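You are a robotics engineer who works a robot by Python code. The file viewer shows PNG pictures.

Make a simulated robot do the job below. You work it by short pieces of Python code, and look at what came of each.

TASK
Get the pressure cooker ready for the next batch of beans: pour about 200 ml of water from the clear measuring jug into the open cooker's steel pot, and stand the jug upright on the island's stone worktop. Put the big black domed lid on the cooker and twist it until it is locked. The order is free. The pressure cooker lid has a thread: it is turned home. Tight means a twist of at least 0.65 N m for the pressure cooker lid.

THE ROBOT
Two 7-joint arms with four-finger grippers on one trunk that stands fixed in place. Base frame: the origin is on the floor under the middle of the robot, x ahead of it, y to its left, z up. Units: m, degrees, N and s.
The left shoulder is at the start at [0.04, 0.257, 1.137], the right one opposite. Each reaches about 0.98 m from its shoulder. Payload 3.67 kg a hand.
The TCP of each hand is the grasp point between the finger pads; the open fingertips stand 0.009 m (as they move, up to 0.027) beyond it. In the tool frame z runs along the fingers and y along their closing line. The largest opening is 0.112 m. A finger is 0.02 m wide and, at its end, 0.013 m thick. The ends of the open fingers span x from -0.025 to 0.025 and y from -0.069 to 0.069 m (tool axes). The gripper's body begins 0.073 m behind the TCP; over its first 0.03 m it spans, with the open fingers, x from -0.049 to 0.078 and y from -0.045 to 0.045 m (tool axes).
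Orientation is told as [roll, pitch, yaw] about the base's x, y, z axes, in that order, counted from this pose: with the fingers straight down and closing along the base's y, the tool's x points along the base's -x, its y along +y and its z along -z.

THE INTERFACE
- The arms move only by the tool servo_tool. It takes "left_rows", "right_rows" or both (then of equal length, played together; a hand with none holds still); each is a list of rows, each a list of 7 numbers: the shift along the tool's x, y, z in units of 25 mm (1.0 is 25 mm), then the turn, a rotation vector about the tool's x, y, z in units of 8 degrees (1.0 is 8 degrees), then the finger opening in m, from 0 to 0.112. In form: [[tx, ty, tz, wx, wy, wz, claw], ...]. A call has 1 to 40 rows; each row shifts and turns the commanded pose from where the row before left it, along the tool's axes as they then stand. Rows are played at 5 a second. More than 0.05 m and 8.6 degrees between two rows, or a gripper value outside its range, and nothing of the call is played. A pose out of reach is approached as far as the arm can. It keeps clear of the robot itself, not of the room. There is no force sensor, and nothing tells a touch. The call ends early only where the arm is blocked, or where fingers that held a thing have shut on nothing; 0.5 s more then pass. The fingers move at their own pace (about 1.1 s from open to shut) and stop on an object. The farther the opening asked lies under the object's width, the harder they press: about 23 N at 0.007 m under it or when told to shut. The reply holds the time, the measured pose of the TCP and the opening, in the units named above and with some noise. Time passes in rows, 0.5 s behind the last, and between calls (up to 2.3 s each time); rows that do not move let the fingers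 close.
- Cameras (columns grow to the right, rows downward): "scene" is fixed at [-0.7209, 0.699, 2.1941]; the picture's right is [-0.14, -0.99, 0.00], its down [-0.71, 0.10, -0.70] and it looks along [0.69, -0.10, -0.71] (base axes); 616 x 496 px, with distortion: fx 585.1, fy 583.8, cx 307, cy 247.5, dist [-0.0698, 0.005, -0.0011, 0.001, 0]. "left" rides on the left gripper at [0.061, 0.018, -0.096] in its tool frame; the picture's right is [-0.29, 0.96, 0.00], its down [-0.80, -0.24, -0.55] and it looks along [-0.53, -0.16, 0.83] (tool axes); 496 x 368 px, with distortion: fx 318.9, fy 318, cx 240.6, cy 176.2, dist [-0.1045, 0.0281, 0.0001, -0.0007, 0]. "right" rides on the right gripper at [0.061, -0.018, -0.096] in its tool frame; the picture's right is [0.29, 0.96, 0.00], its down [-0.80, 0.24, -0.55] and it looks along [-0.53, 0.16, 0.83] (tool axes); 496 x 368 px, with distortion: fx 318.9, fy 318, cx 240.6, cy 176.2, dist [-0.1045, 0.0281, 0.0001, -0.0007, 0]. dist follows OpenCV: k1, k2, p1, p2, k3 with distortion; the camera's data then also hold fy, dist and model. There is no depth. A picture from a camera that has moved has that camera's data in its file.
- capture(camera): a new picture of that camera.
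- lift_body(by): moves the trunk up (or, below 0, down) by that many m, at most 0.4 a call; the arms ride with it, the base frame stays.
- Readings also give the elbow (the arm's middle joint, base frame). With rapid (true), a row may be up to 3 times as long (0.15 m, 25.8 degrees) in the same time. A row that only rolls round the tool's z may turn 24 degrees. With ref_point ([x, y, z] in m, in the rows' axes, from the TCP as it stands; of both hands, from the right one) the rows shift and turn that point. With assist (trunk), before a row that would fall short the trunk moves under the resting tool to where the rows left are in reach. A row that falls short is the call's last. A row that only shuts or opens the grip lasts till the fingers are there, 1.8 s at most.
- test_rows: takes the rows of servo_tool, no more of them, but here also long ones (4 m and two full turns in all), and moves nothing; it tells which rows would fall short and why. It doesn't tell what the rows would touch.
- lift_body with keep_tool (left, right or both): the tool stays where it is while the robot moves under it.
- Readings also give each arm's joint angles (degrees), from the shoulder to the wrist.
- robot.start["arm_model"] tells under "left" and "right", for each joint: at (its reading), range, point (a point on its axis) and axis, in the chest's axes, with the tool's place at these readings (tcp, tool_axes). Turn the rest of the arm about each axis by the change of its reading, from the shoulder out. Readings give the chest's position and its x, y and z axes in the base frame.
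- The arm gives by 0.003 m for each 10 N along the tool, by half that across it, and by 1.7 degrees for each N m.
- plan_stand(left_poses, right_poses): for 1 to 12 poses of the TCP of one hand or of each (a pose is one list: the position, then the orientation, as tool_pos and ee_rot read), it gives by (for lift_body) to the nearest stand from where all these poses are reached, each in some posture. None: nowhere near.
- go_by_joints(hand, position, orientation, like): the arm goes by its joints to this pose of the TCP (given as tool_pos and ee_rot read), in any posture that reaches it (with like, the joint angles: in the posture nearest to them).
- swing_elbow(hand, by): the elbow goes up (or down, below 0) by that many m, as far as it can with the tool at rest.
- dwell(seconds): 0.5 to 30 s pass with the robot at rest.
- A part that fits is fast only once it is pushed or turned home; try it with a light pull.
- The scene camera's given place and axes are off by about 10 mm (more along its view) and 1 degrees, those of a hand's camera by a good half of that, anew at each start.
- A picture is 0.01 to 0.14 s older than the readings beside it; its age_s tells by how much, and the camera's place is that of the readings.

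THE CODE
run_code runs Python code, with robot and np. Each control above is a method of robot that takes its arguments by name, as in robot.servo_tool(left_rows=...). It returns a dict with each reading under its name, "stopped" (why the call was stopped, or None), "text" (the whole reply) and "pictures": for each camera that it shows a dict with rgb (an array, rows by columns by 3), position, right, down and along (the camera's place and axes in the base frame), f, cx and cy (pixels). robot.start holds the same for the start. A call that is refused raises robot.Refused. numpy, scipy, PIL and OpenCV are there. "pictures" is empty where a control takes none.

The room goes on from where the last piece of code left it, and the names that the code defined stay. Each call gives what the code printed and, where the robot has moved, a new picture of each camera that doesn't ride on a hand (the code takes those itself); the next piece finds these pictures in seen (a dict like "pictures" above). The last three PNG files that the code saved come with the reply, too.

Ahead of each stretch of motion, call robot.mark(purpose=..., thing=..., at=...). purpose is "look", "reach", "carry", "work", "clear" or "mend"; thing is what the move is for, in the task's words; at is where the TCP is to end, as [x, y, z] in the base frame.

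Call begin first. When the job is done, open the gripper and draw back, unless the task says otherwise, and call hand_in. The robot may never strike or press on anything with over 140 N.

Request:
begin()

```text
The code runs in /workdir/runs/start0.
clock: 0.0
left_tool_pos: [0.3166, 0.4636, 1.3951]
left_ee_rot: [-0.1, 0.1, -0.1]
left_opening: 0.1119
left_joint angles: [21.4, 146.7, 2.8, 87.0, 147.0, -115.3, 0.8]
left_elbow: [-0.04, 0.449, 1.4234]
right_tool_pos: [0.4291, 0.0242, 1.3489]
right_ee_rot: [-0.1, 0.2, 0.0]
right_opening: 0.112
right_joint angles: [134.4, 13.0, -84.0, 72.5, -50.2, 115.1, -108.9]
right_elbow: [0.2832, -0.3047, 1.3831]
trunk travel left (down, up): [-0.257, 0.257]
chest position: [0.0029, 0.0014, 1.1361]
chest axes: [[1.0, 0.0002, -0.003], [-0.0002, 1.0, -0.0016], [0.003, 0.0016, 1.0]]
at 0 s; pictures: scene
```

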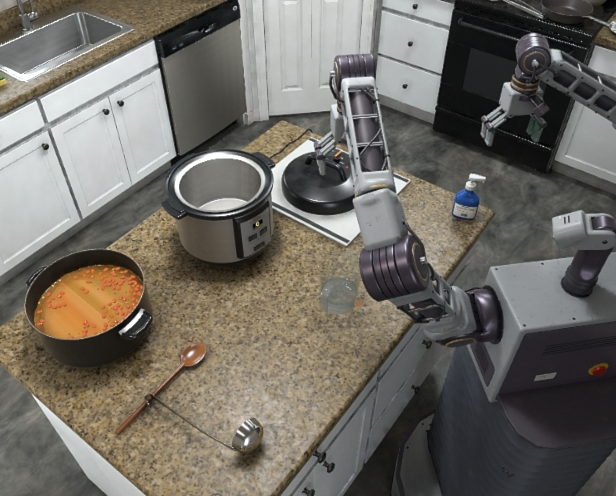

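```python
import cv2, json
from PIL import Image
print(robot.start.keys())
print(robot.start['arm_model'])
P={}
for c in ['scene','left','right']:
    r=robot.capture(camera=c)
    p=r['pictures'][c]; P[c]=p
    print(c,{k:v for k,v in p.items() if k!='rgb'})
    im=Image.fromarray(p['rgb']); im.resize((im.width*2,im.height*2),Image.LANCZOS).save(f'{c}0.png')
print(r.keys())
```

```text
dict_keys(['stopped', 'text', 'clock', 'left_tool_pos', 'left_ee_rot', 'left_opening', 'left_joint angles', 'left_elbow', 'right_tool_pos', 'right_ee_rot', 'right_opening', 'right_joint angles', 'right_elbow', 'trunk travel left (down, up)', 'chest position', 'chest axes', 'pictures', 'arm_model'])
{'left': {'at': [21.41, 146.72, 2.85, 87.03, 146.96, -115.29, 0.84], 'range': [[-66.0, 170.0], [-23.0, 147.0], [-147.0, 147.0], [2.0, 144.0], [-164.0, 164.0], [-115.0, 115.0], [-172.0, 172.0]], 'point': [[0.0366, 0.1792, 0.0013], [0.0366, 0.2547, 0.0014], [0.0042, 0.3124, 0.0835], [-0.0418, 0.4457, 0.2877], [0.062, 0.4617, 0.3675], [0.307, 0.458, 0.485], [0.3073, 0.4581, 0.43]], 'axis': [[0.0, -1.0, -0.0016], [0.9299, -0.0006, 0.3678], [0.3075, -0.5475, -0.7783], [0.2478, 0.8358, -0.49], [-0.9015, 0.0138, -0.4325], [-0.0144, -0.9999, -0.0019], [-0.0059, -0.0018, 1.0]], 'slides': [False, False, False, False, False, False, False], 'tcp': [0.3083, 0.4584, 0.2635], 'tool_axes': [[-1.0, -0.0004, -0.0059], [-0.0004, 1.0, 0.0018], [0.0059, 0.0018, -1.0]]}, 'right': {'at': [134.41, 13.05, -84.02, 72.51, -50.2, 115.12, -108.92], 'range': [[-66.0, 170.0], [-23.0, 147.0], [-147.0, 147.0], [2.0, 144.0], [-164.0, 164.0], [-115.0, 115.0], [-172.0, 172.0]], 'point': [[0.0366, -0.183, 0.0007], [0.0366, -0.2584, 0.0006], [0.1098, -0.2823, 0.0727], [0.2833, -0.3068, 0.2483], [0.3411, -0.2139, 0.3219], [0.4203,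 0.0186, 0.4382], [0.4205, 0.0187, 0.3832]], 'axis': [[0.0, -1.0, -0.0016], [0.7019, 0.0012, -0.7123], [0.6939, -0.2269, 0.6834], [-0.7148, -0.1027, 0.6917], [0.2913, 0.8555, 0.4281], [-0.946, 0.3241, -0.004], [0.005, 0.0023, -1.0]], 'slides': [False, False, False, False, False, False, False], 'tcp': [0.4214, 0.0191, 0.2167], 'tool_axes': [[-1.0, -0.0002, -0.005], [-0.0002, 1.0, 0.0023], [0.005, 0.0023, -1.0]]}}
scene {'position': array([-0.7209,  0.699 ,  2.1941]), 'right': array([-0.1389, -0.9903,  0.    ]), 'down': array([-0.7078,  0.0993, -0.6994]), 'along': array([ 0.6926, -0.0972, -0.7147]), 'f': 585.1, 'cx': 307.0, 'cy': 247.5, 'fy': 583.8, 'dist': array([-0.0698,  0.005 , -0.0011,  0.001 ,  0.    ]), 'model': 'radial', 'age_s': 0.036}
left {'position': array([0.2564, 0.4807, 1.4917]), 'right': array([ 0.2879,  0.9577, -0.0023]), 'down': array([ 0.7966, -0.238 ,  0.5557]), 'along': array([ 0.5317, -0.1619, -0.8314]), 'f': 318.9, 'cx': 240.6, 'cy': 176.2, 'fy': 318.0, 'dist': array([-1.045e-01,  2.810e-02,  1.000e-04, -7.000e-04,  0.000e+00]), 'model': 'radial', 'age_s': 0.031}
right {'position': array([0.3674, 0.0059, 1.4467]), 'right': array([-2.877e-01,  9.577e-01, -3.000e-04]), 'down': array([0.798 , 0.2399, 0.5528]), 'along': array([ 0.5296,  0.1588, -0.8333]), 'f': 318.9, 'cx': 240.6, 'cy': 176.2, 'fy': 318.0, 'dist': array([-1.045e-01,  2.810e-02,  1.000e-04, -7.000e-04,  0.000e+00]), 'model': 'radial', 'age_s': 0.053}
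dict_keys(['stopped', 'text', 'taken', 'pictures'])
at 0 s; pictures: scene0.png, left0.png, right0.png
```

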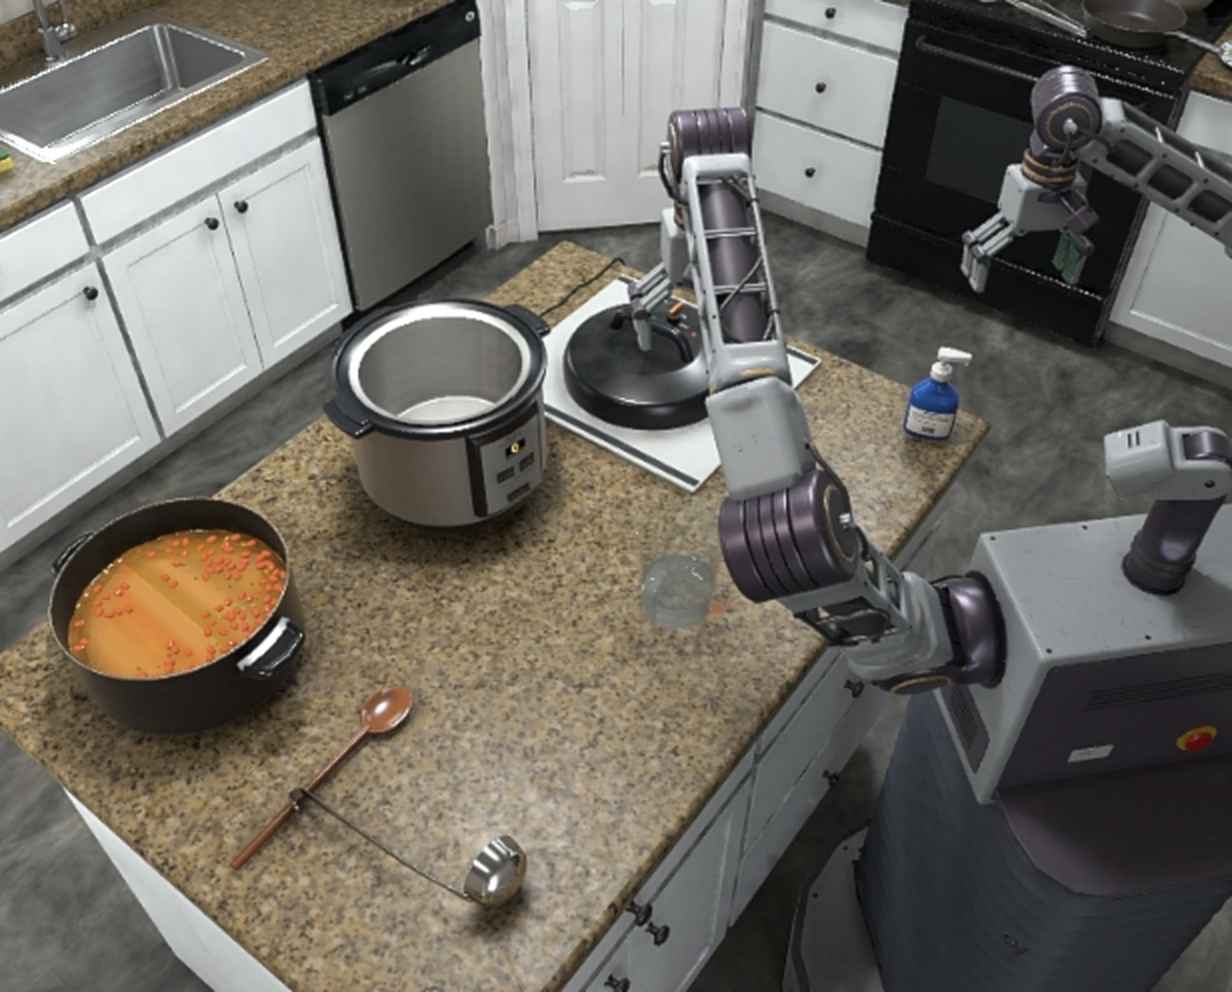

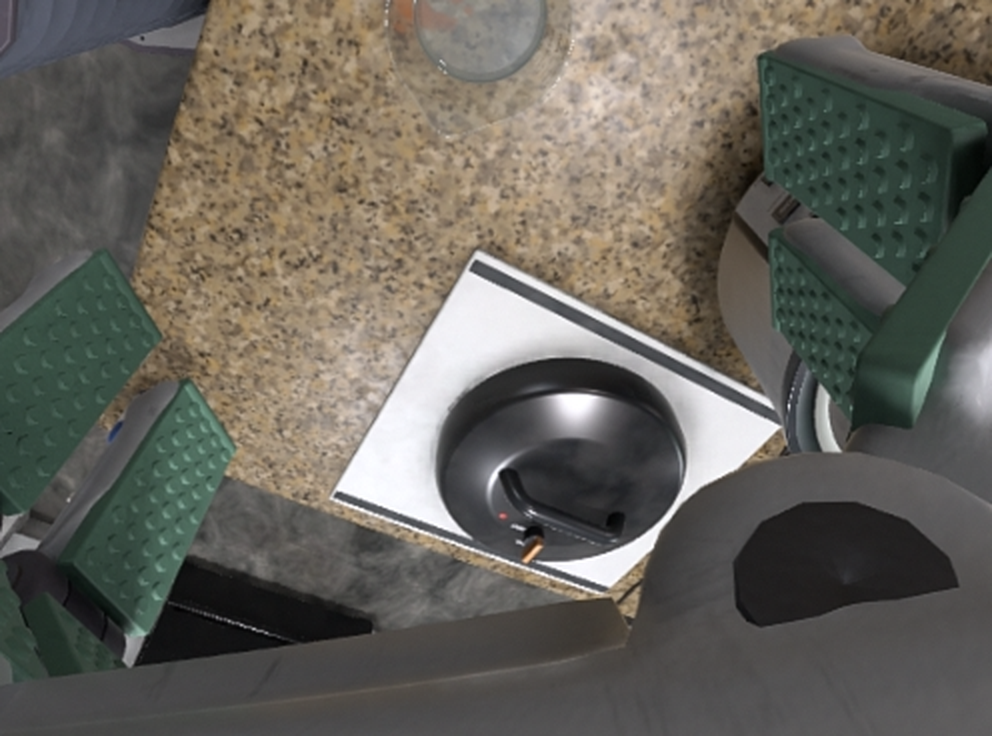

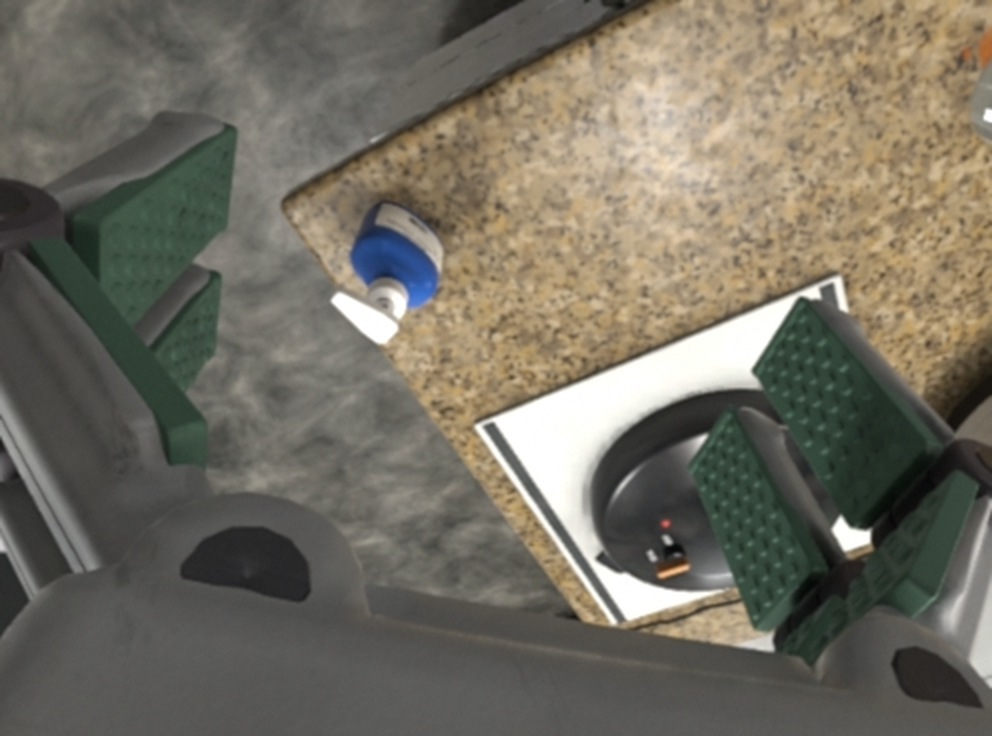

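```python
from scipy.spatial.transform import Rotation as Rot
from scipy.optimize import least_squares
np.set_printoptions(precision=4,suppress=True)
def K(p): return np.array([[p['f'],0,p['cx']],[0,p['fy'],p['cy']],[0,0,1.]])
def Rc(p): return np.array([p['right'],p['down'],p['along']]).T
def ray(p,uv):
    n=cv2.undistortPoints(np.array([[uv]],float),K(p),np.array(p['dist']))[0,0]
    d=Rc(p)@np.array([n[0],n[1],1]); return np.array(p['position']),d/np.linalg.norm(d)
def onz(p,uv,z):
    o,d=ray(p,uv); return o+d*(z-o[2])/d[2]
def proj(p,X):
    X=np.atleast_2d(X).astype(float); Xc=(X-p['position'])@Rc(p)
    return cv2.projectPoints(Xc,np.zeros(3),np.zeros(3),K(p),np.array(p['dist']))[0][:,0]
def tri(*obs):
    A=np.zeros((3,3));b=np.zeros(3);rs=[]
    for p,uv in obs:
        o,d=ray(p,uv);M=np.eye(3)-np.outer(d,d);A+=M;b+=M@o;rs.append((o,M))
    X=np.linalg.solve(A,b); return X,[round(float(np.linalg.norm(M@(X-o))),4) for o,M in rs]
def crop(p,box,s,name,grid=10,pts=None,gain=1.0):
    x0,y0,x1,y1=box
    a=p['rgb'][y0:y1,x0:x1]
    a=np.clip(a.astype(float)*gain,0,255).astype(np.uint8)
    im=cv2.resize(a,None,fx=s,fy=s,interpolation=cv2.INTER_CUBIC).copy()
    if grid:
        for x in range((x0//grid+1)*grid,x1,grid):
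            X=int((x-x0+.5)*s);cv2.line(im,(X,0),(X,6),(255,255,0),1)
            if x%(2*grid)==0: cv2.putText(im,str(x),(X-12,18),0,0.4,(255,255,0),1)
        for y in range((y0//grid+1)*grid,y1,grid):
            Y=int((y-y0+.5)*s);cv2.line(im,(0,Y),(6,Y),(255,255,0),1)
            if y%(2*grid)==0: cv2.putText(im,str(y),(8,Y+4),0,0.4,(255,255,0),1)
    if pts is not None:
        for u,v in pts:
            if abs(u)<5000 and abs(v)<5000: cv2.circle(im,(int((u-x0+.5)*s),int((v-y0+.5)*s)),1,(255,0,255),-1)
    Image.fromarray(im).save(name)
def avg(cam,n=8):
    ps=[robot.capture(camera=cam)['pictures'][cam] for _ in range(n)]
    p=dict(ps[-1]); p['rgb']=np.mean([q['rgb'].astype(float) for q in ps],0).round().astype(np.uint8)
    for k in ['position','right','down','along']: p[k]=np.mean([q[k] for q in ps],0)
    return p
S0=avg('scene',16);L0=avg('left',16);R0=avg('right',16)
print('cloth corner near', tri((S0,(346.5,245.5)),(L0,(238,125)),(R0,(420,137))))
print('cloth corner right', tri((S0,(410,179.5)),(L0,(165,248.5)),(R0,(237,212))))
print('cloth corner far', tri((S0,(311,138)),(L0,(303,296)),(R0,(307,312))))
print('counter corner', tri((S0,(494,213)),(R0,(141,103))))
crop(S0,(295,245,395,345),9,'a.png')
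crop(S0,(150,125,300,275),6,'b.png')
crop(L0,(170,0,310,90),7,'c.png')
```

```text
cloth corner near (array([0.5117, 0.4024, 0.9176]), [0.0032, 0.0064, 0.0081])
cloth corner right (array([0.7829, 0.1249, 0.9255]), [0.0059, 0.0068, 0.0045])
cloth corner far (array([1.0986, 0.4257, 0.9113]), [0.0045, 0.0037, 0.0048])
counter corner (array([ 0.6145, -0.1125,  0.8937]), [0.0039, 0.0039])
at 0 s; pictures: a.png, b.png, c.png
```

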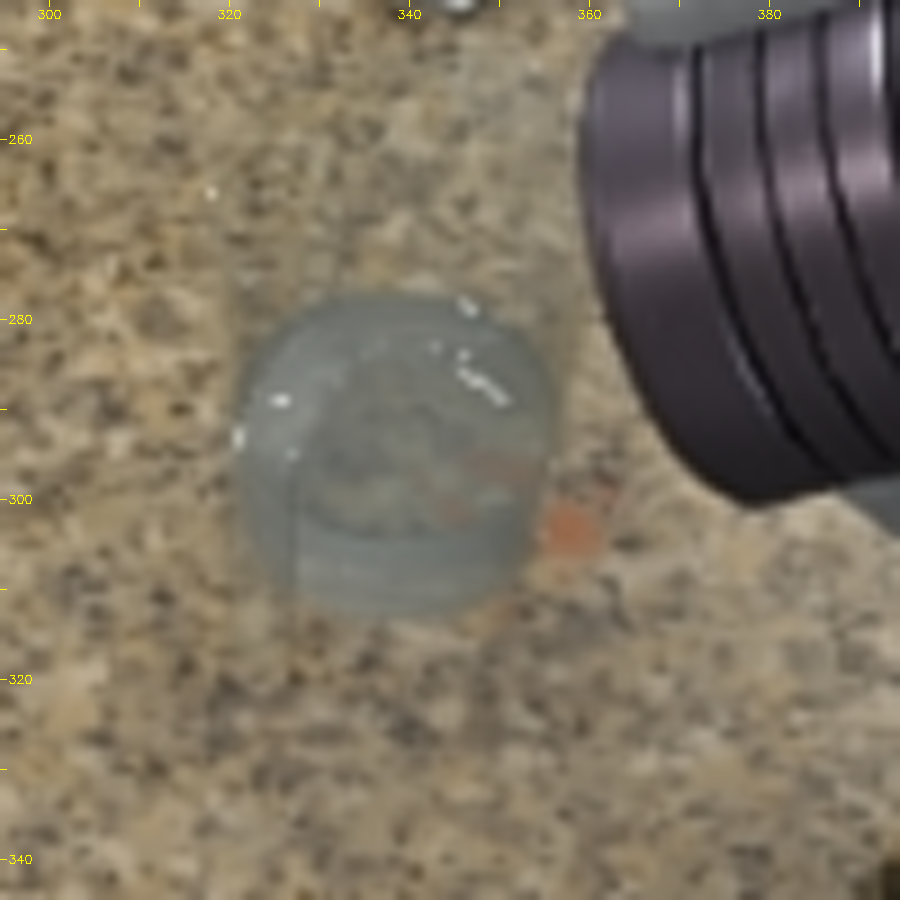

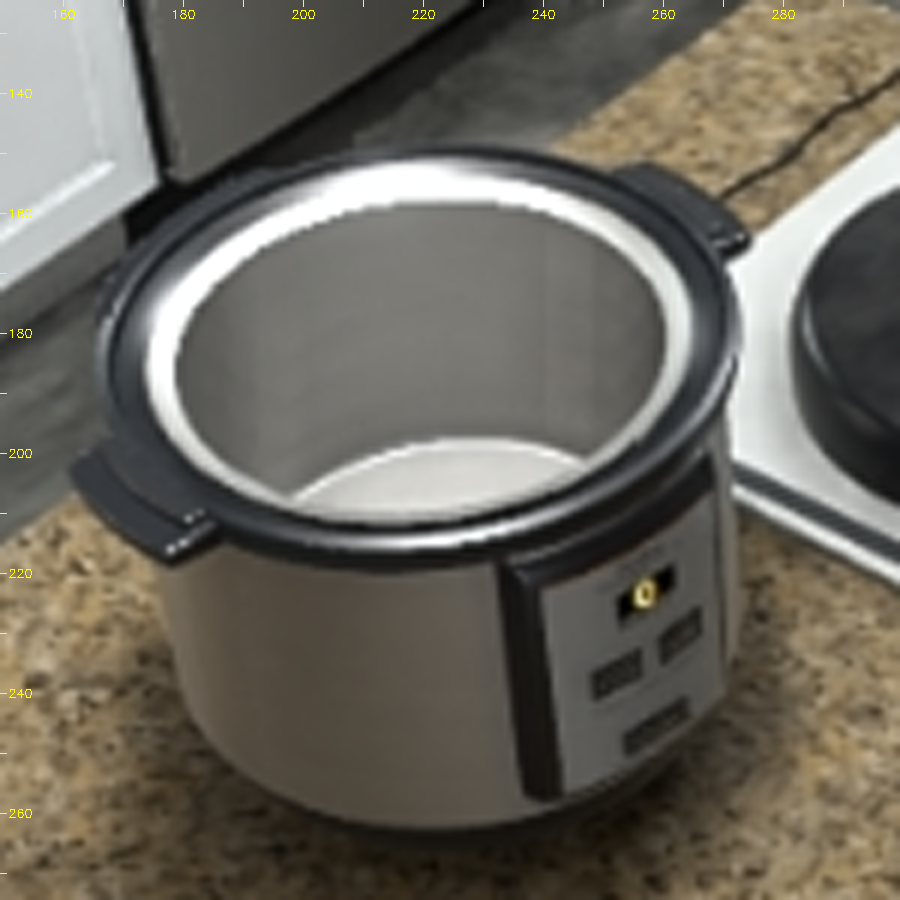

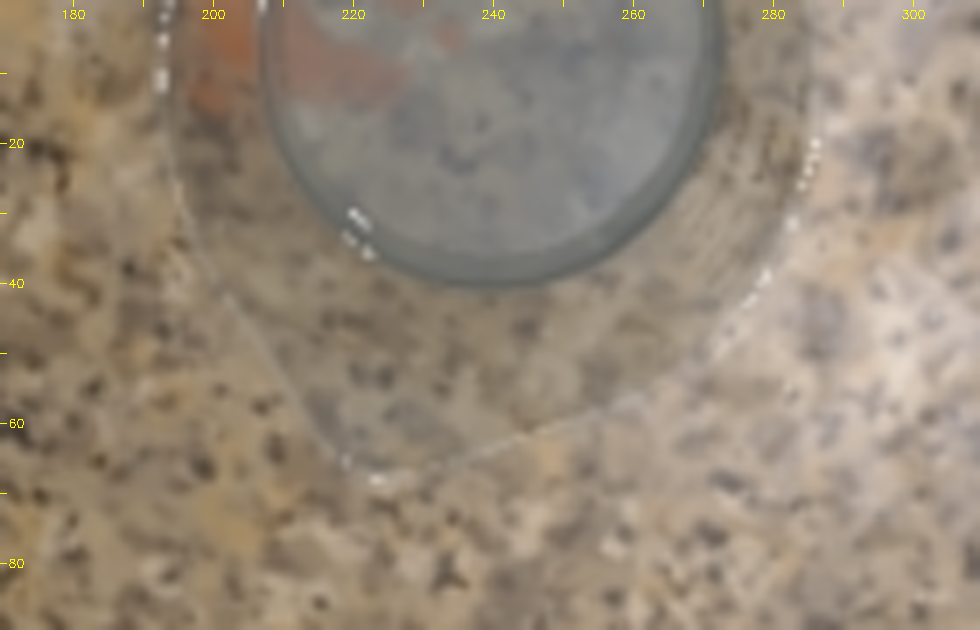

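```python
def ortho(p,z,xr,yr,res=0.001):
    xs=np.arange(xr[1],xr[0],-res); ys=np.arange(yr[1],yr[0],-res)
    X,Y=np.meshgrid(xs,ys,indexing='ij')
    W=np.stack([X.ravel(),Y.ravel(),np.full(X.size,z)],1)
    Xc=(W-p['position'])@Rc(p); x=Xc[:,0]/Xc[:,2]; y=Xc[:,1]/Xc[:,2]; r2=x*x+y*y
    k1,k2,p1,p2,k3=p['dist']; g=1+k1*r2+k2*r2*r2
    u=(x*g+2*p1*x*y+p2*(r2+2*x*x))*p['f']+p['cx']; v=(y*g+p1*(r2+2*y*y)+2*p2*x*y)*p['fy']+p['cy']
    u[Xc[:,2]<=0]=-1
    return cv2.remap(p['rgb'],u.reshape(X.shape).astype(np.float32),v.reshape(X.shape).astype(np.float32),cv2.INTER_CUBIC)
xr=(-0.1,1.2);yr=(-0.2,1.2)
ims=[ortho(p,0.915,xr,yr,0.0015) for p in (S0,L0,R0)]
for n,i in zip('abc',ims): Image.fromarray(i).save(n+'.png')
```

```text
at 0 s; pictures: a.png, b.png, c.png
```

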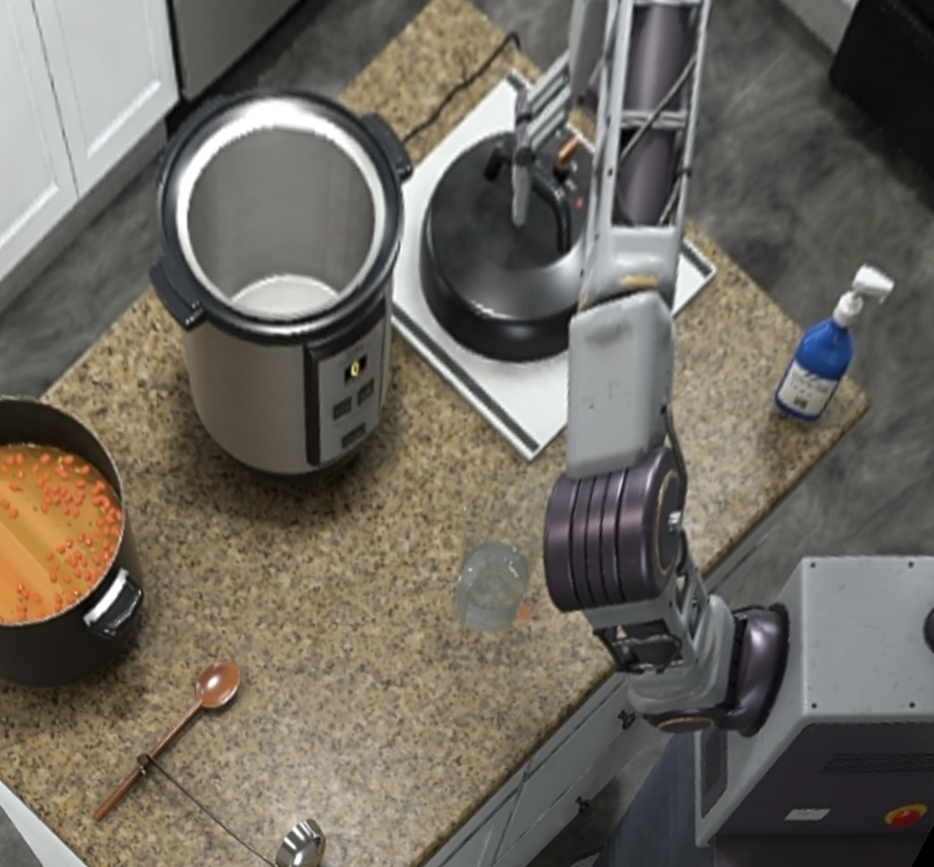

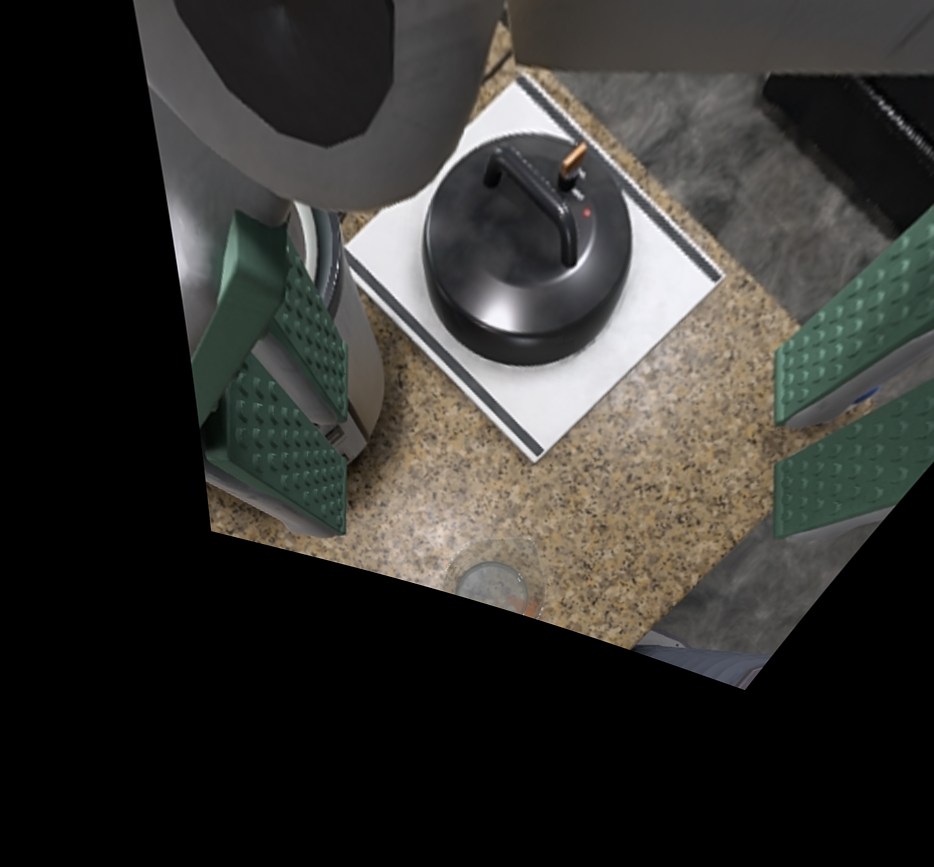

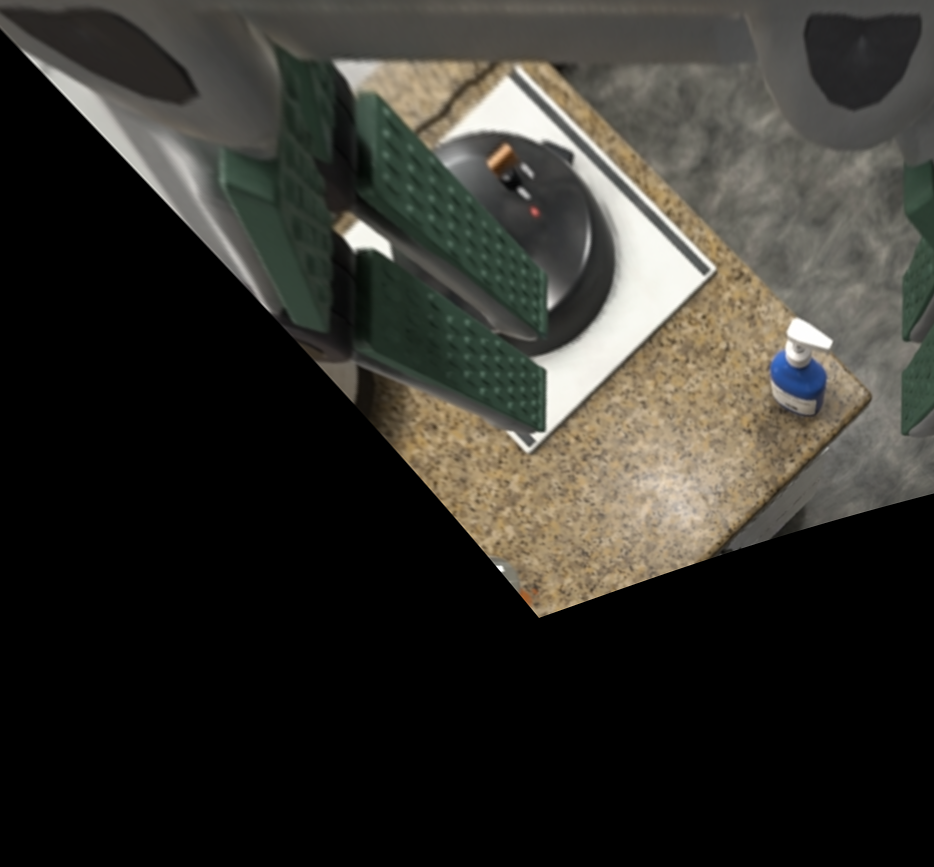

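```python
S0=avg('scene',64);L0=avg('left',48);R0=avg('right',32)
def enh(p,box,s,name,lo=2,hi=98,pts=None,grid=10):
    q=dict(p);x0,y0,x1,y1=box;a=p['rgb'].astype(float);sub=a[y0:y1,x0:x1]
    l=np.percentile(sub,lo,axis=(0,1));h=np.percentile(sub,hi,axis=(0,1))
    q['rgb']=np.clip((a-l)/(h-l)*255,0,255).astype(np.uint8);crop(q,box,s,name,pts=pts,grid=grid)
enh(S0,(295,235,375,330),10,'a.png',10,99.5)
a=S0['rgb'].astype(float); ch=(a[...,2]+5)/(a[...,0]+5); q=dict(S0); q['rgb']=np.repeat(np.clip((ch-0.55)/0.35*255,0,255)[...,None],3,2).astype(np.uint8)
crop(q,(295,235,375,330),10,'b.png')
crop(L0,(205,165,355,295),6,'c.png',gain=1.6)
```

```text
at 0 s; pictures: a.png, b.png, c.png
```

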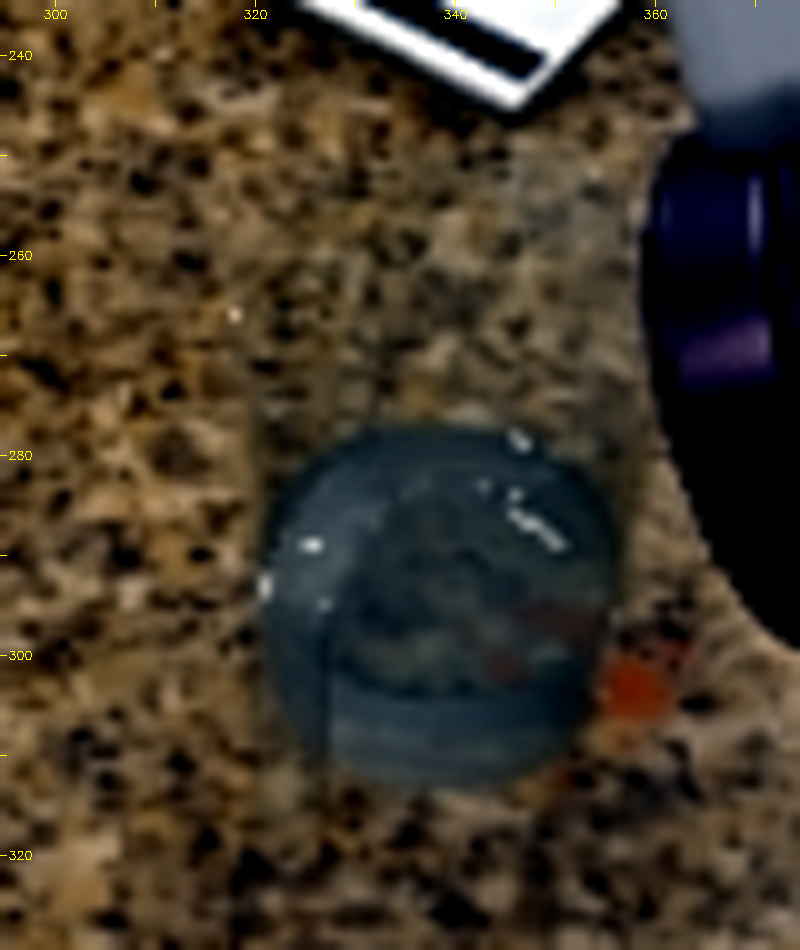

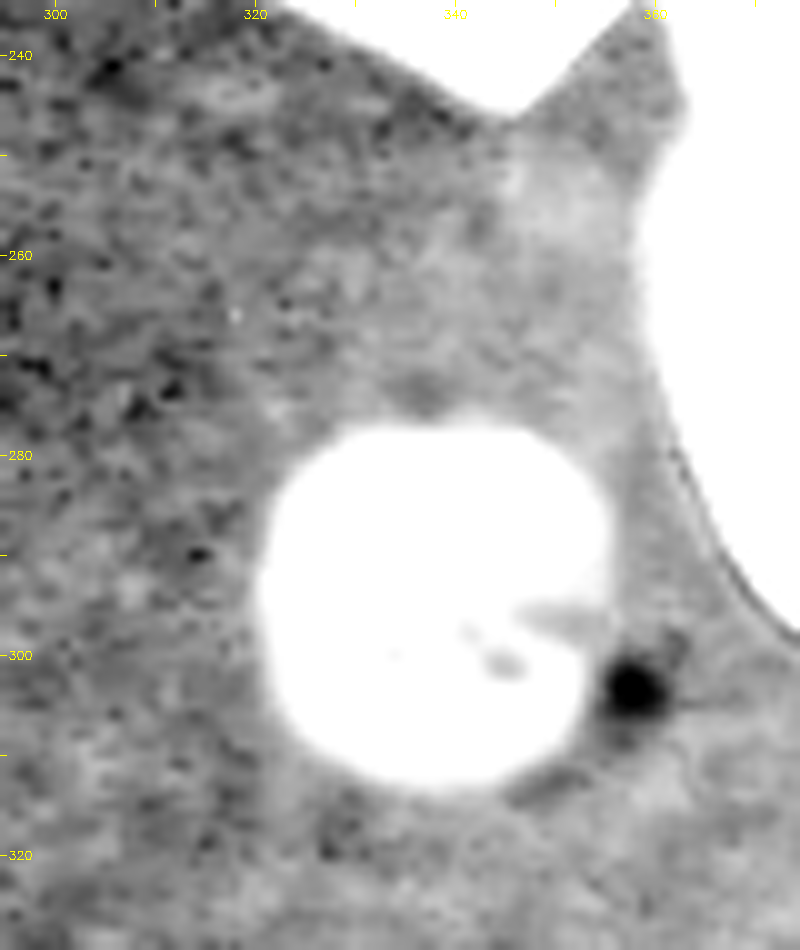

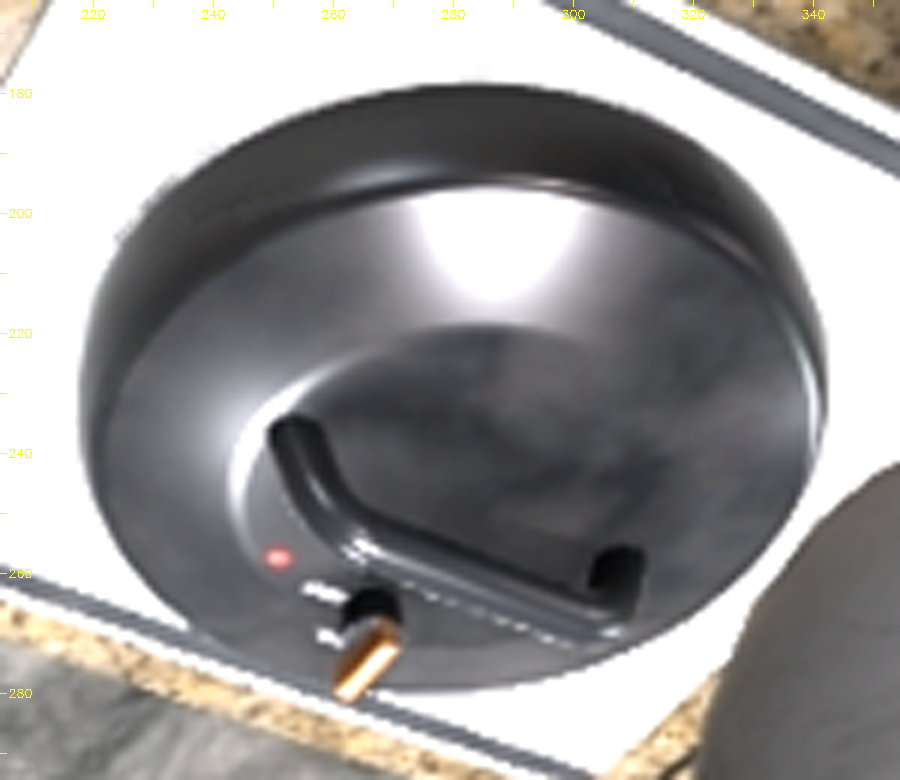

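```python
from scipy.ndimage import gaussian_filter as gf
def granite_mask(im):
    a=gf(im.astype(float),(3,3,0)); return (a[...,0]>a[...,2]*1.08)&(a[...,0]>70)&(a[...,0]<a[...,2]*2.3)&(a[...,0]>a[...,1])
def match(pa,pb,z,xr,yr,res=0.0015,half=16,srch=16,step=20,thr=0.6,sig=1.2):
    A=ortho(pa,z,xr,yr,res);B=ortho(pb,z,xr,yr,res);ma=granite_mask(A);mb=granite_mask(B)
    f=lambda I:(gf(I.mean(2),sig)-gf(I.mean(2),5)).astype(np.float32)
    a=f(A);b=f(B);out=[]
    for i in range(half+srch,a.shape[0]-half-srch,step):
        for j in range(half+srch,a.shape[1]-half-srch,step):
            if ma[i-half:i+half+1,j-half:j+half+1].mean()<0.98 or mb[i-half:i+half+1,j-half:j+half+1].mean()<0.98: continue
            c=cv2.matchTemplate(b[i-half-srch:i+half+srch+1,j-half-srch:j+half+srch+1],a[i-half:i+half+1,j-half:j+half+1],cv2.TM_CCOEFF_NORMED)
            k,l=np.unravel_index(c.argmax(),c.shape)
            if c[k,l]<thr or k in(0,2*srch) or l in (0,2*srch): continue
            dk=.5*(c[k-1,l]-c[k+1,l])/(c[k-1,l]-2*c[k,l]+c[k+1,l]);dl=.5*(c[k,l-1]-c[k,l+1])/(c[k,l-1]-2*c[k,l]+c[k,l+1])
            Xa=[xr[1]-i*res,yr[1]-j*res,z];Xb=[xr[1]-(i+k+dk-srch)*res,yr[1]-(j+l+dl-srch)*res,z]
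            out.append((proj(pa,Xa)[0],proj(pb,Xb)[0],np.array(Xa),np.array(Xb)-Xa,c[k,l]))
    return out
mSL=match(S0,L0,0.915,xr,yr);mSR=match(S0,R0,0.915,xr,yr);mLR=match(L0,R0,0.915,xr,yr)
for m in (mSL,mSR,mLR):
    d=np.array([k[3] for k in m]);print(len(m),d.mean(0),d.std(0))
def corr(p,x):
    q=dict(p);R=Rc(p);q['position']=p['position']+R@x[:3];R2=R@Rot.from_rotvec(x[3:6]).as_matrix()
    q['right'],q['down'],q['along']=R2.T;return q
def onzs(p,uv,z):
    n=cv2.undistortPoints(np.array(uv,float).reshape(-1,1,2),K(p),np.array(p['dist']))[:,0]
    d=np.c_[n,np.ones(len(n))]@Rc(p).T;o=p['position'];return o+d*((z-o[2])/d[:,2])[:,None]
sg=np.r_[[.007,.007,.012],np.radians([.6]*3),[.004]*3,np.radians([.35]*3),[.004]*3,np.radians([.35]*3)]
def res(x):
    S,L,R=corr(S0,x[:6]),corr(L0,x[6:12]),corr(R0,x[12:18]);z=x[18];r=[x[:18]/sg]
    for a,b,m in ((S,L,mSL),(S,R,mSR),(L,R,mLR)):
        r.append(((onzs(a,[k[0] for k in m],z)-onzs(b,[k[1] for k in m],z))[:,:2]/0.0006).ravel())
    return np.concatenate(r)
sol=least_squares(res,np.r_[np.zeros(18),0.915],loss='soft_l1',x_scale=0.01)
x=sol.x;print(x[:6],x[6:12],x[12:18],x[18]);print(np.sqrt(np.diag(np.linalg.inv(sol.jac.T@sol.jac))));print(np.std(sol.fun[18:]))
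XC=x.copy()
S,L,R=corr(S0,x[:6]),corr(L0,x[6:12]),corr(R0,x[12:18])
crop(S0,(470,70,560,160),10,'a.png');crop(S0,(295,110,365,190),10,'b.png')
```

```text
79 [-0.0007 -0.0074  0.    ] [0.0038 0.0015 0.    ]
64 [ 0.0118 -0.0048  0.    ] [0.0039 0.005  0.    ]
113 [0.016  0.0037 0.    ] [0.0015 0.0024 0.    ]
[-0.0065 -0.0088  0.0221 -0.0009  0.0068  0.0058] [-0.0001  0.0008  0.0045 -0.0046  0.0065 -0.0056] [ 0.0008 -0.0038 -0.0126  0.0008  0.0037 -0.0067] 0.919378535820569
[0.0063 0.0046 0.016  0.0009 0.0038 0.0038 0.0036 0.0034 0.0067 0.0012
 0.0031 0.0044 0.004  0.0038 0.0067 0.001  0.0031 0.0044 0.0076]
0.9906634749914551
at 0 s; pictures: a.png, b.png
```

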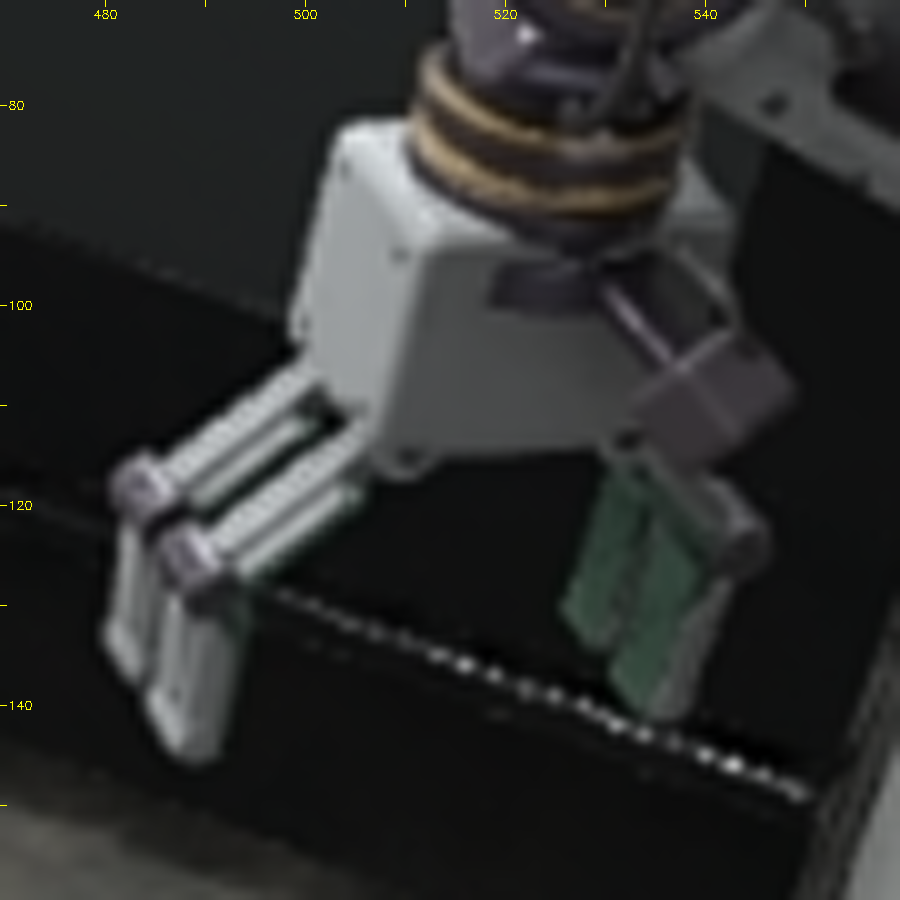

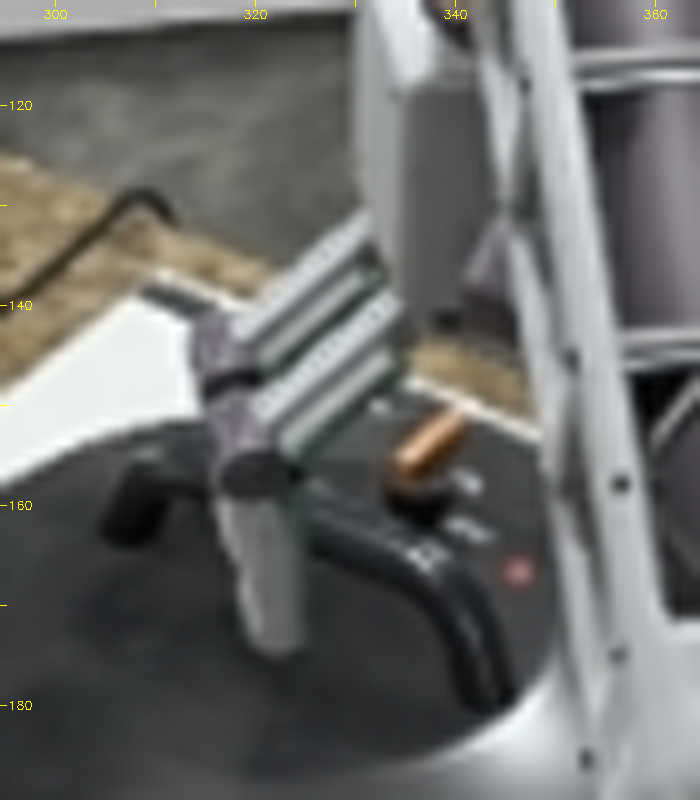

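```python
RT0=np.diag([-1.,1,-1])
def Rtool(rpy): return Rot.from_euler('xyz',rpy,degrees=True).as_matrix()@RT0
def rpy_of(Rm): return Rot.from_matrix(Rm@RT0.T).as_euler('xyz',degrees=True)
st=dict(robot.start)
def pose(h,r=None):
    r=r or st; return np.array(r[h+'_tool_pos'],float),Rtool(r[h+'_ee_rot'])
tips=np.array([[a,b,0.009] for b in(0.056,-0.056) for a in(0.025,0.005,-0.005,-0.025)])
tipo=np.array([[a,b,0.009] for b in(0.069,-0.069) for a in(0.025,0.005,-0.005,-0.025)])
pl,Rl=pose('left');pr,Rr=pose('right')
print(proj(L0,pl+tips@Rl.T));print(proj(R0,pr+tips@Rr.T))
crop(L0,(0,0,496,368),2,'a.png',pts=proj(L0,pl+tips@Rl.T),grid=20)
crop(R0,(0,0,496,368),2,'b.png',pts=proj(R0,pr+tips@Rr.T),grid=20)
crop(S,(470,70,560,160),10,'c.png',pts=proj(S,pr+np.r_[tips,tipo]@Rr.T))
print(proj(S,pr+np.r_[tips,tipo]@Rr.T),proj(S,pl+np.r_[tips,tipo]@Rl.T))
```

```text
[[386.5512  54.4417]
 [389.7811 109.469 ]
 [390.9238 133.595 ]
 [392.5145 176.0388]
 [ 83.6558 141.4188]
 [109.3655 182.6574]
 [120.9973 201.0068]
 [142.0489 233.7304]]
[[397.1134 145.4002]
 [371.837  185.6499]
 [360.3736 203.5928]
 [339.58   235.6495]
 [ 99.851   59.7442]
 [ 96.1816 113.558 ]
 [ 94.8192 137.1868]
 [ 92.8002 178.8158]]
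[[490.4086 144.0488]
 [487.4658 139.3854]
 [486.0147 137.0874]
 [483.1522 132.5577]
 [532.7413 140.4438]
 [529.4415 135.8631]
 [527.8138 133.6054]
 [524.6018 129.1541]
 [485.4223 144.4774]
 [482.5227 139.8043]
 [481.0929 137.5017]
 [478.2726 132.9628]
 [537.5808 140.0356]
 [534.2414 135.4643]
 [532.594  133.2113]
 [529.3431 128.769 ]] [[322.5735 173.3709]
 [321.0808 167.7797]
 [320.3466 165.0299]
 [318.9017 159.6197]
 [372.7738 168.7396]
 [370.7547 163.2498]
 [369.7611 160.5493]
 [367.805  155.2353]
 [316.6834 173.9186]
 [315.2534 168.3158]
 [314.5501 165.5603]
 [313.1661 160.139 ]
 [378.534  168.2125]
 [376.4555 162.7344]
 [375.4326 160.0398]
 [373.4187 154.7369]]
at 0 s; pictures: a.png, b.png, c.png
```

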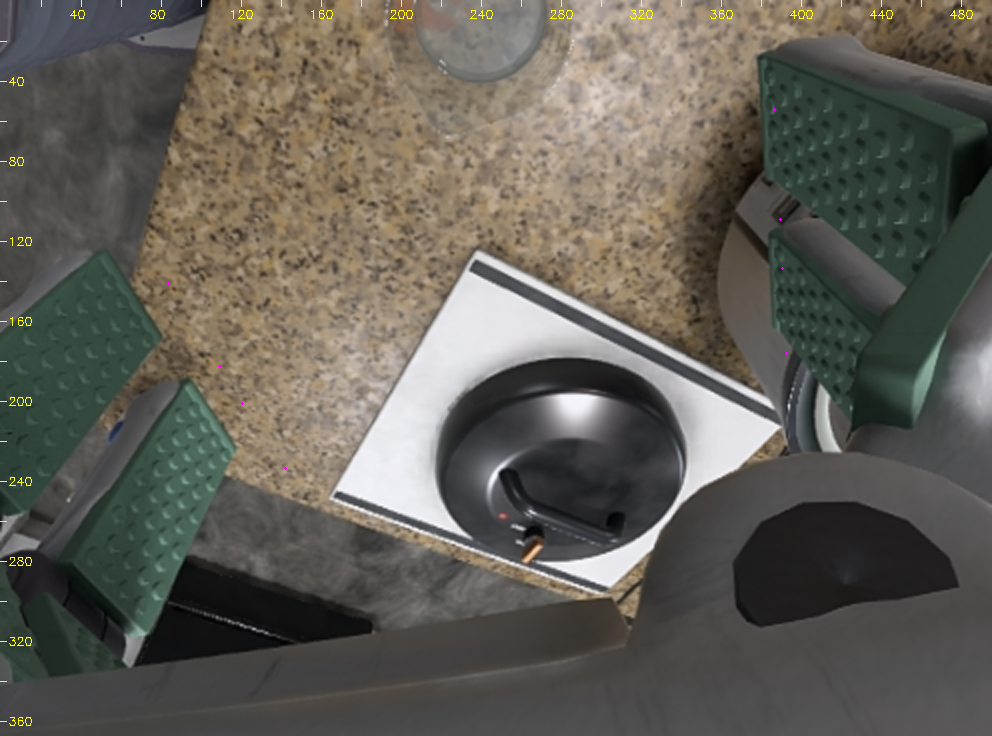

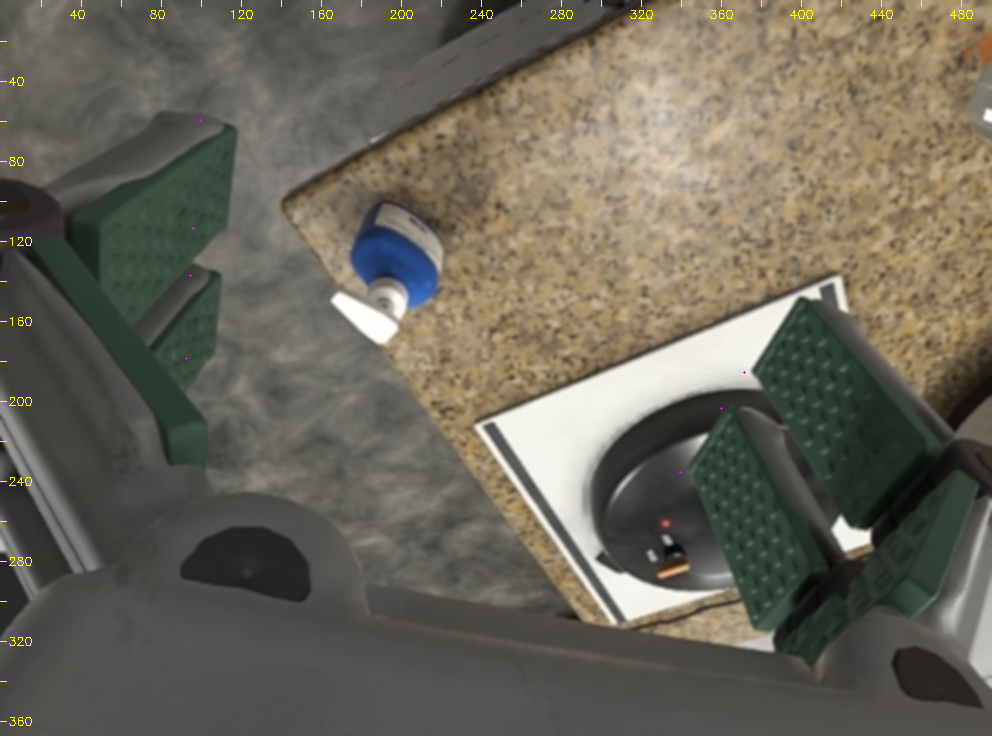

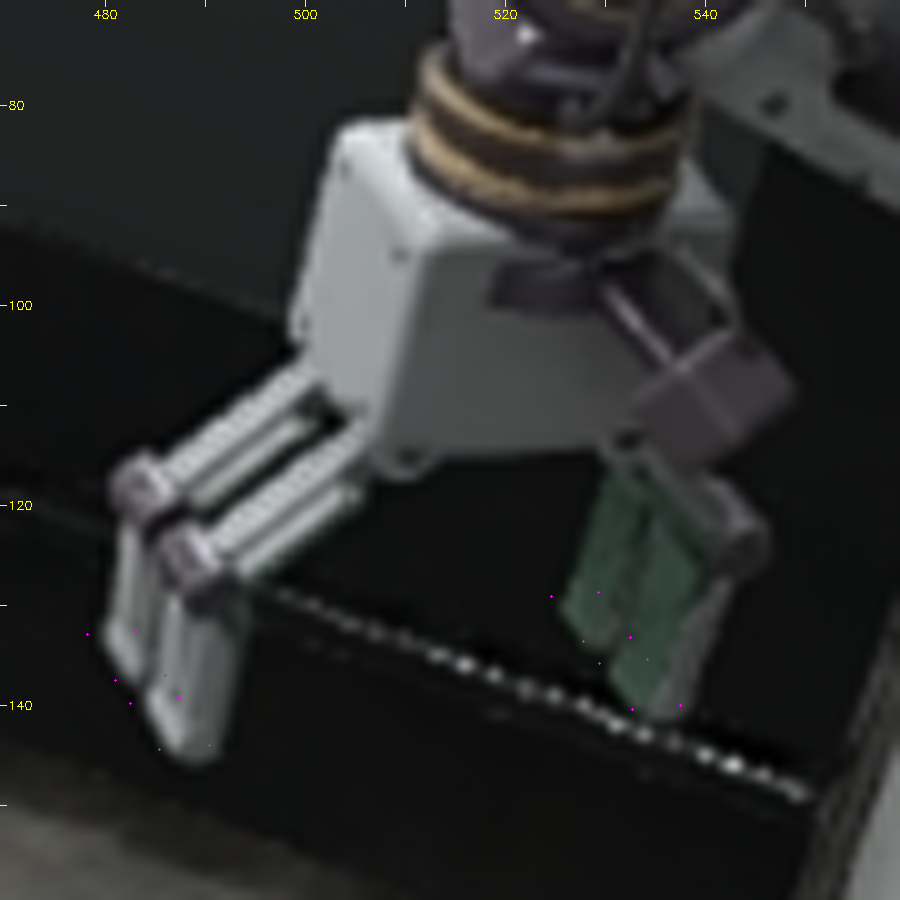

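```python
tL=np.array([(379.3,27.5),(382,87),(384.3,116.5),(386.2,163),(53,124.7),(80.5,168.3),(93.5,188.5),(117.8,224.5)])
tR=np.array([(401.5,147.5),(375.8,184.8),(364.5,202.5),(343.8,233.5),(117.5,63),(113,112),(110.3,135.5),(107.3,175.5)])
sR=np.array([(491,144.9),(532.8,141.4),(525.5,130.3)]); sRi=[0,4,7]
sL=np.array([(324.3,174.3)])
def res(x):
    S,L,R=corr(S0,x[:6]),corr(L0,x[6:12]),corr(R0,x[12:18]);z=x[18];r=[x[:18]/sg]
    t=tips.copy();t[:,2]+=x[19];t[:,0]+=np.sign(t[:,0])*np.where(abs(t[:,0])>.01,x[20],x[21]);t[:,1]+=np.sign(t[:,1])*x[22]
    r.append(x[19:23]/np.array([.001,.0005,.0005,.0005]))
    r.append((proj(L,pl+t@Rl.T)-tL).ravel()/1.0);r.append((proj(R,pr+t@Rr.T)-tR).ravel()/1.0)
    r.append((proj(S,pr+t[sRi]@Rr.T)-sR).ravel()/0.7);r.append((proj(S,pl+t[:1]@Rl.T)-sL).ravel()/0.7)
    for a,b,m in ((S,L,mSL),(S,R,mSR),(L,R,mLR)):
        r.append(((onzs(a,[k[0] for k in m],z)-onzs(b,[k[1] for k in m],z))[:,:2]/0.0008).ravel())
    return np.concatenate(r)
sol=least_squares(res,np.r_[np.zeros(18),0.915,0,0,0,0],loss='soft_l1',f_scale=2,x_scale=0.01)
x=sol.x;print(x[:6],x[6:12],x[12:18],x[18:]);print(np.sqrt(np.diag(np.linalg.inv(sol.jac.T@sol.jac))));print(sol.fun[:62].round(1),np.std(sol.fun[62:]),np.median(abs(sol.fun[62:])))
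XC=x.copy();ZT=x[18]
S,L,R=corr(S0,x[:6]),corr(L0,x[6:12]),corr(R0,x[12:18])
print('red pin',tri((S,(346.3,166.6)),(L,(251,257.4)),(R,(332.7,261.3))))
print('foot1',tri((S,(342.8,178.3)),(L,(253.5,237))),'foot2',tri((S,(307.3,162)),(L,(307.3,258.5))))
print('spout',tri((S,(354,252)),(L,(223.3,68))))
```

```text
[-0.0098 -0.0091  0.0075 -0.0014  0.0045  0.0052] [ 0.0062  0.0048  0.009  -0.0033  0.0074 -0.0064] [-0.0048  0.0006 -0.0055 -0.      0.0052 -0.0074] [ 0.9082  0.0002 -0.0002  0.0002  0.0004]
[0.0025 0.0016 0.0025 0.0008 0.0015 0.0008 0.0002 0.0006 0.0011 0.0009
 0.0012 0.0012 0.0002 0.0006 0.0012 0.001  0.0011 0.001  0.0014 0.001
 0.0002 0.0002 0.0004]
[-1.4 -1.3  0.6 -0.1  0.4  0.5  1.6  1.2  2.3 -0.5  1.2 -1.1 -1.2  0.1
 -1.4 -0.   0.9 -1.2  0.2 -0.4  0.4  0.8 -0.3  0.1  0.8  1.3 -0.  -0.2
 -0.  -0.5 -1.  -0.9  0.2 -0.   0.9  0.7 -0.  -0.3 -1.1 -0.3  0.4 -0.2
  0.  -0.1  0.6 -0.9  0.6 -0.4 -0.3  0.8  0.1  0.8 -0.5  0.1  0.3  0.1
  0.9 -0.1 -0.  -0.1  1.1 -0.3] 0.754466543323058 0.168587243514276
red pin (array([0.8156, 0.35  , 0.9852]), [0.0003, 0.0002, 0.0002])
foot1 (array([0.7419, 0.3759, 0.9973]), [0.0009, 0.0009]) foot2 (array([0.8604, 0.475 , 0.9836]), [0.001, 0.001])
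spout (array([0.3745, 0.4226, 1.0373]), [0.0049, 0.0049])
at 0 s; pictures: none, as the robot has not moved
```

```python
def circ(c,r,z,n=90,a0=0,a1=360):
    a=np.radians(np.linspace(a0,a1,n));return np.c_[c[0]+r*np.cos(a),c[1]+r*np.sin(a),np.full(n,z)]
def cres(p,uv,c,r,z): 
    W=onzs(p,uv,z);return np.hypot(W[:,0]-c[0],W[:,1]-c[1])-r
def fromcrop(pts,x0,y0,s): return np.array(pts,float)/s+[x0-.5,y0-.5]
wL=fromcrop([(258,50),(272,140),(320,220),(400,272),(490,291),(580,274),(660,220),(708,140),(724,50)],170,0,7)
wS=fromcrop([(236,415),(255,355),(300,315),(395,292),(470,303),(530,345),(556,400),(390,540),(320,526)],295,245,9)
bS=fromcrop([(275,580),(320,608),(390,620),(460,605),(510,570)],295,245,9)
rL=fromcrop([(163,40),(161,80),(178,190),(817,145),(803,183),(765,278),(722,350)],170,0,7)
rS=np.array([(318,265.9),(346,286),(350.3,289)])
def f(x):
    c=x[:2];return np.r_[cres(L,wL,c,x[2],x[3]),cres(S,wS,c,x[2],x[3]),cres(S,bS,c,x[4],ZT+0.004),cres(L,rL,c,x[5],x[6]),cres(S,rS[:1],c,x[5],x[6])]
s=least_squares(f,[0.29,0.46,0.05,0.95,0.045,0.06,1.03]);print(s.x,s.fun.round(4))
J=s.x
print('spout',onz(L,(223.3,68),J[6]), 'in scene',proj(S,onz(L,(223.3,68),J[6])))
pts=np.r_[circ(J,J[2],J[3]),circ(J,J[4],ZT+.004),circ(J,J[5],J[6]),[onz(L,(223.3,68),J[6])]]
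crop(S,(295,235,375,330),10,'a.png',pts=proj(S,pts));crop(L,(170,0,310,90),7,'b.png',pts=proj(L,pts))
crop(L,(340,70,440,240),6,'c.png',gain=1.2)
```

```text
[0.314  0.469  0.0504 0.953  0.0483 0.058  1.0575] [ 0.0002  0.0009  0.001  -0.0003 -0.0006 -0.0002  0.0006  0.0005  0.0002
 -0.0012 -0.0014 -0.0011 -0.0005  0.0013  0.0007 -0.0004 -0.0003  0.0004
  0.0012  0.0015  0.0004 -0.0011 -0.002   0.0002 -0.     -0.0007  0.0004
 -0.0007 -0.0006  0.0012  0.0002]
spout [0.3704 0.43   1.0575] in scene [[350.2876 248.264 ]]
at 0 s; pictures: a.png, b.png, c.png
```

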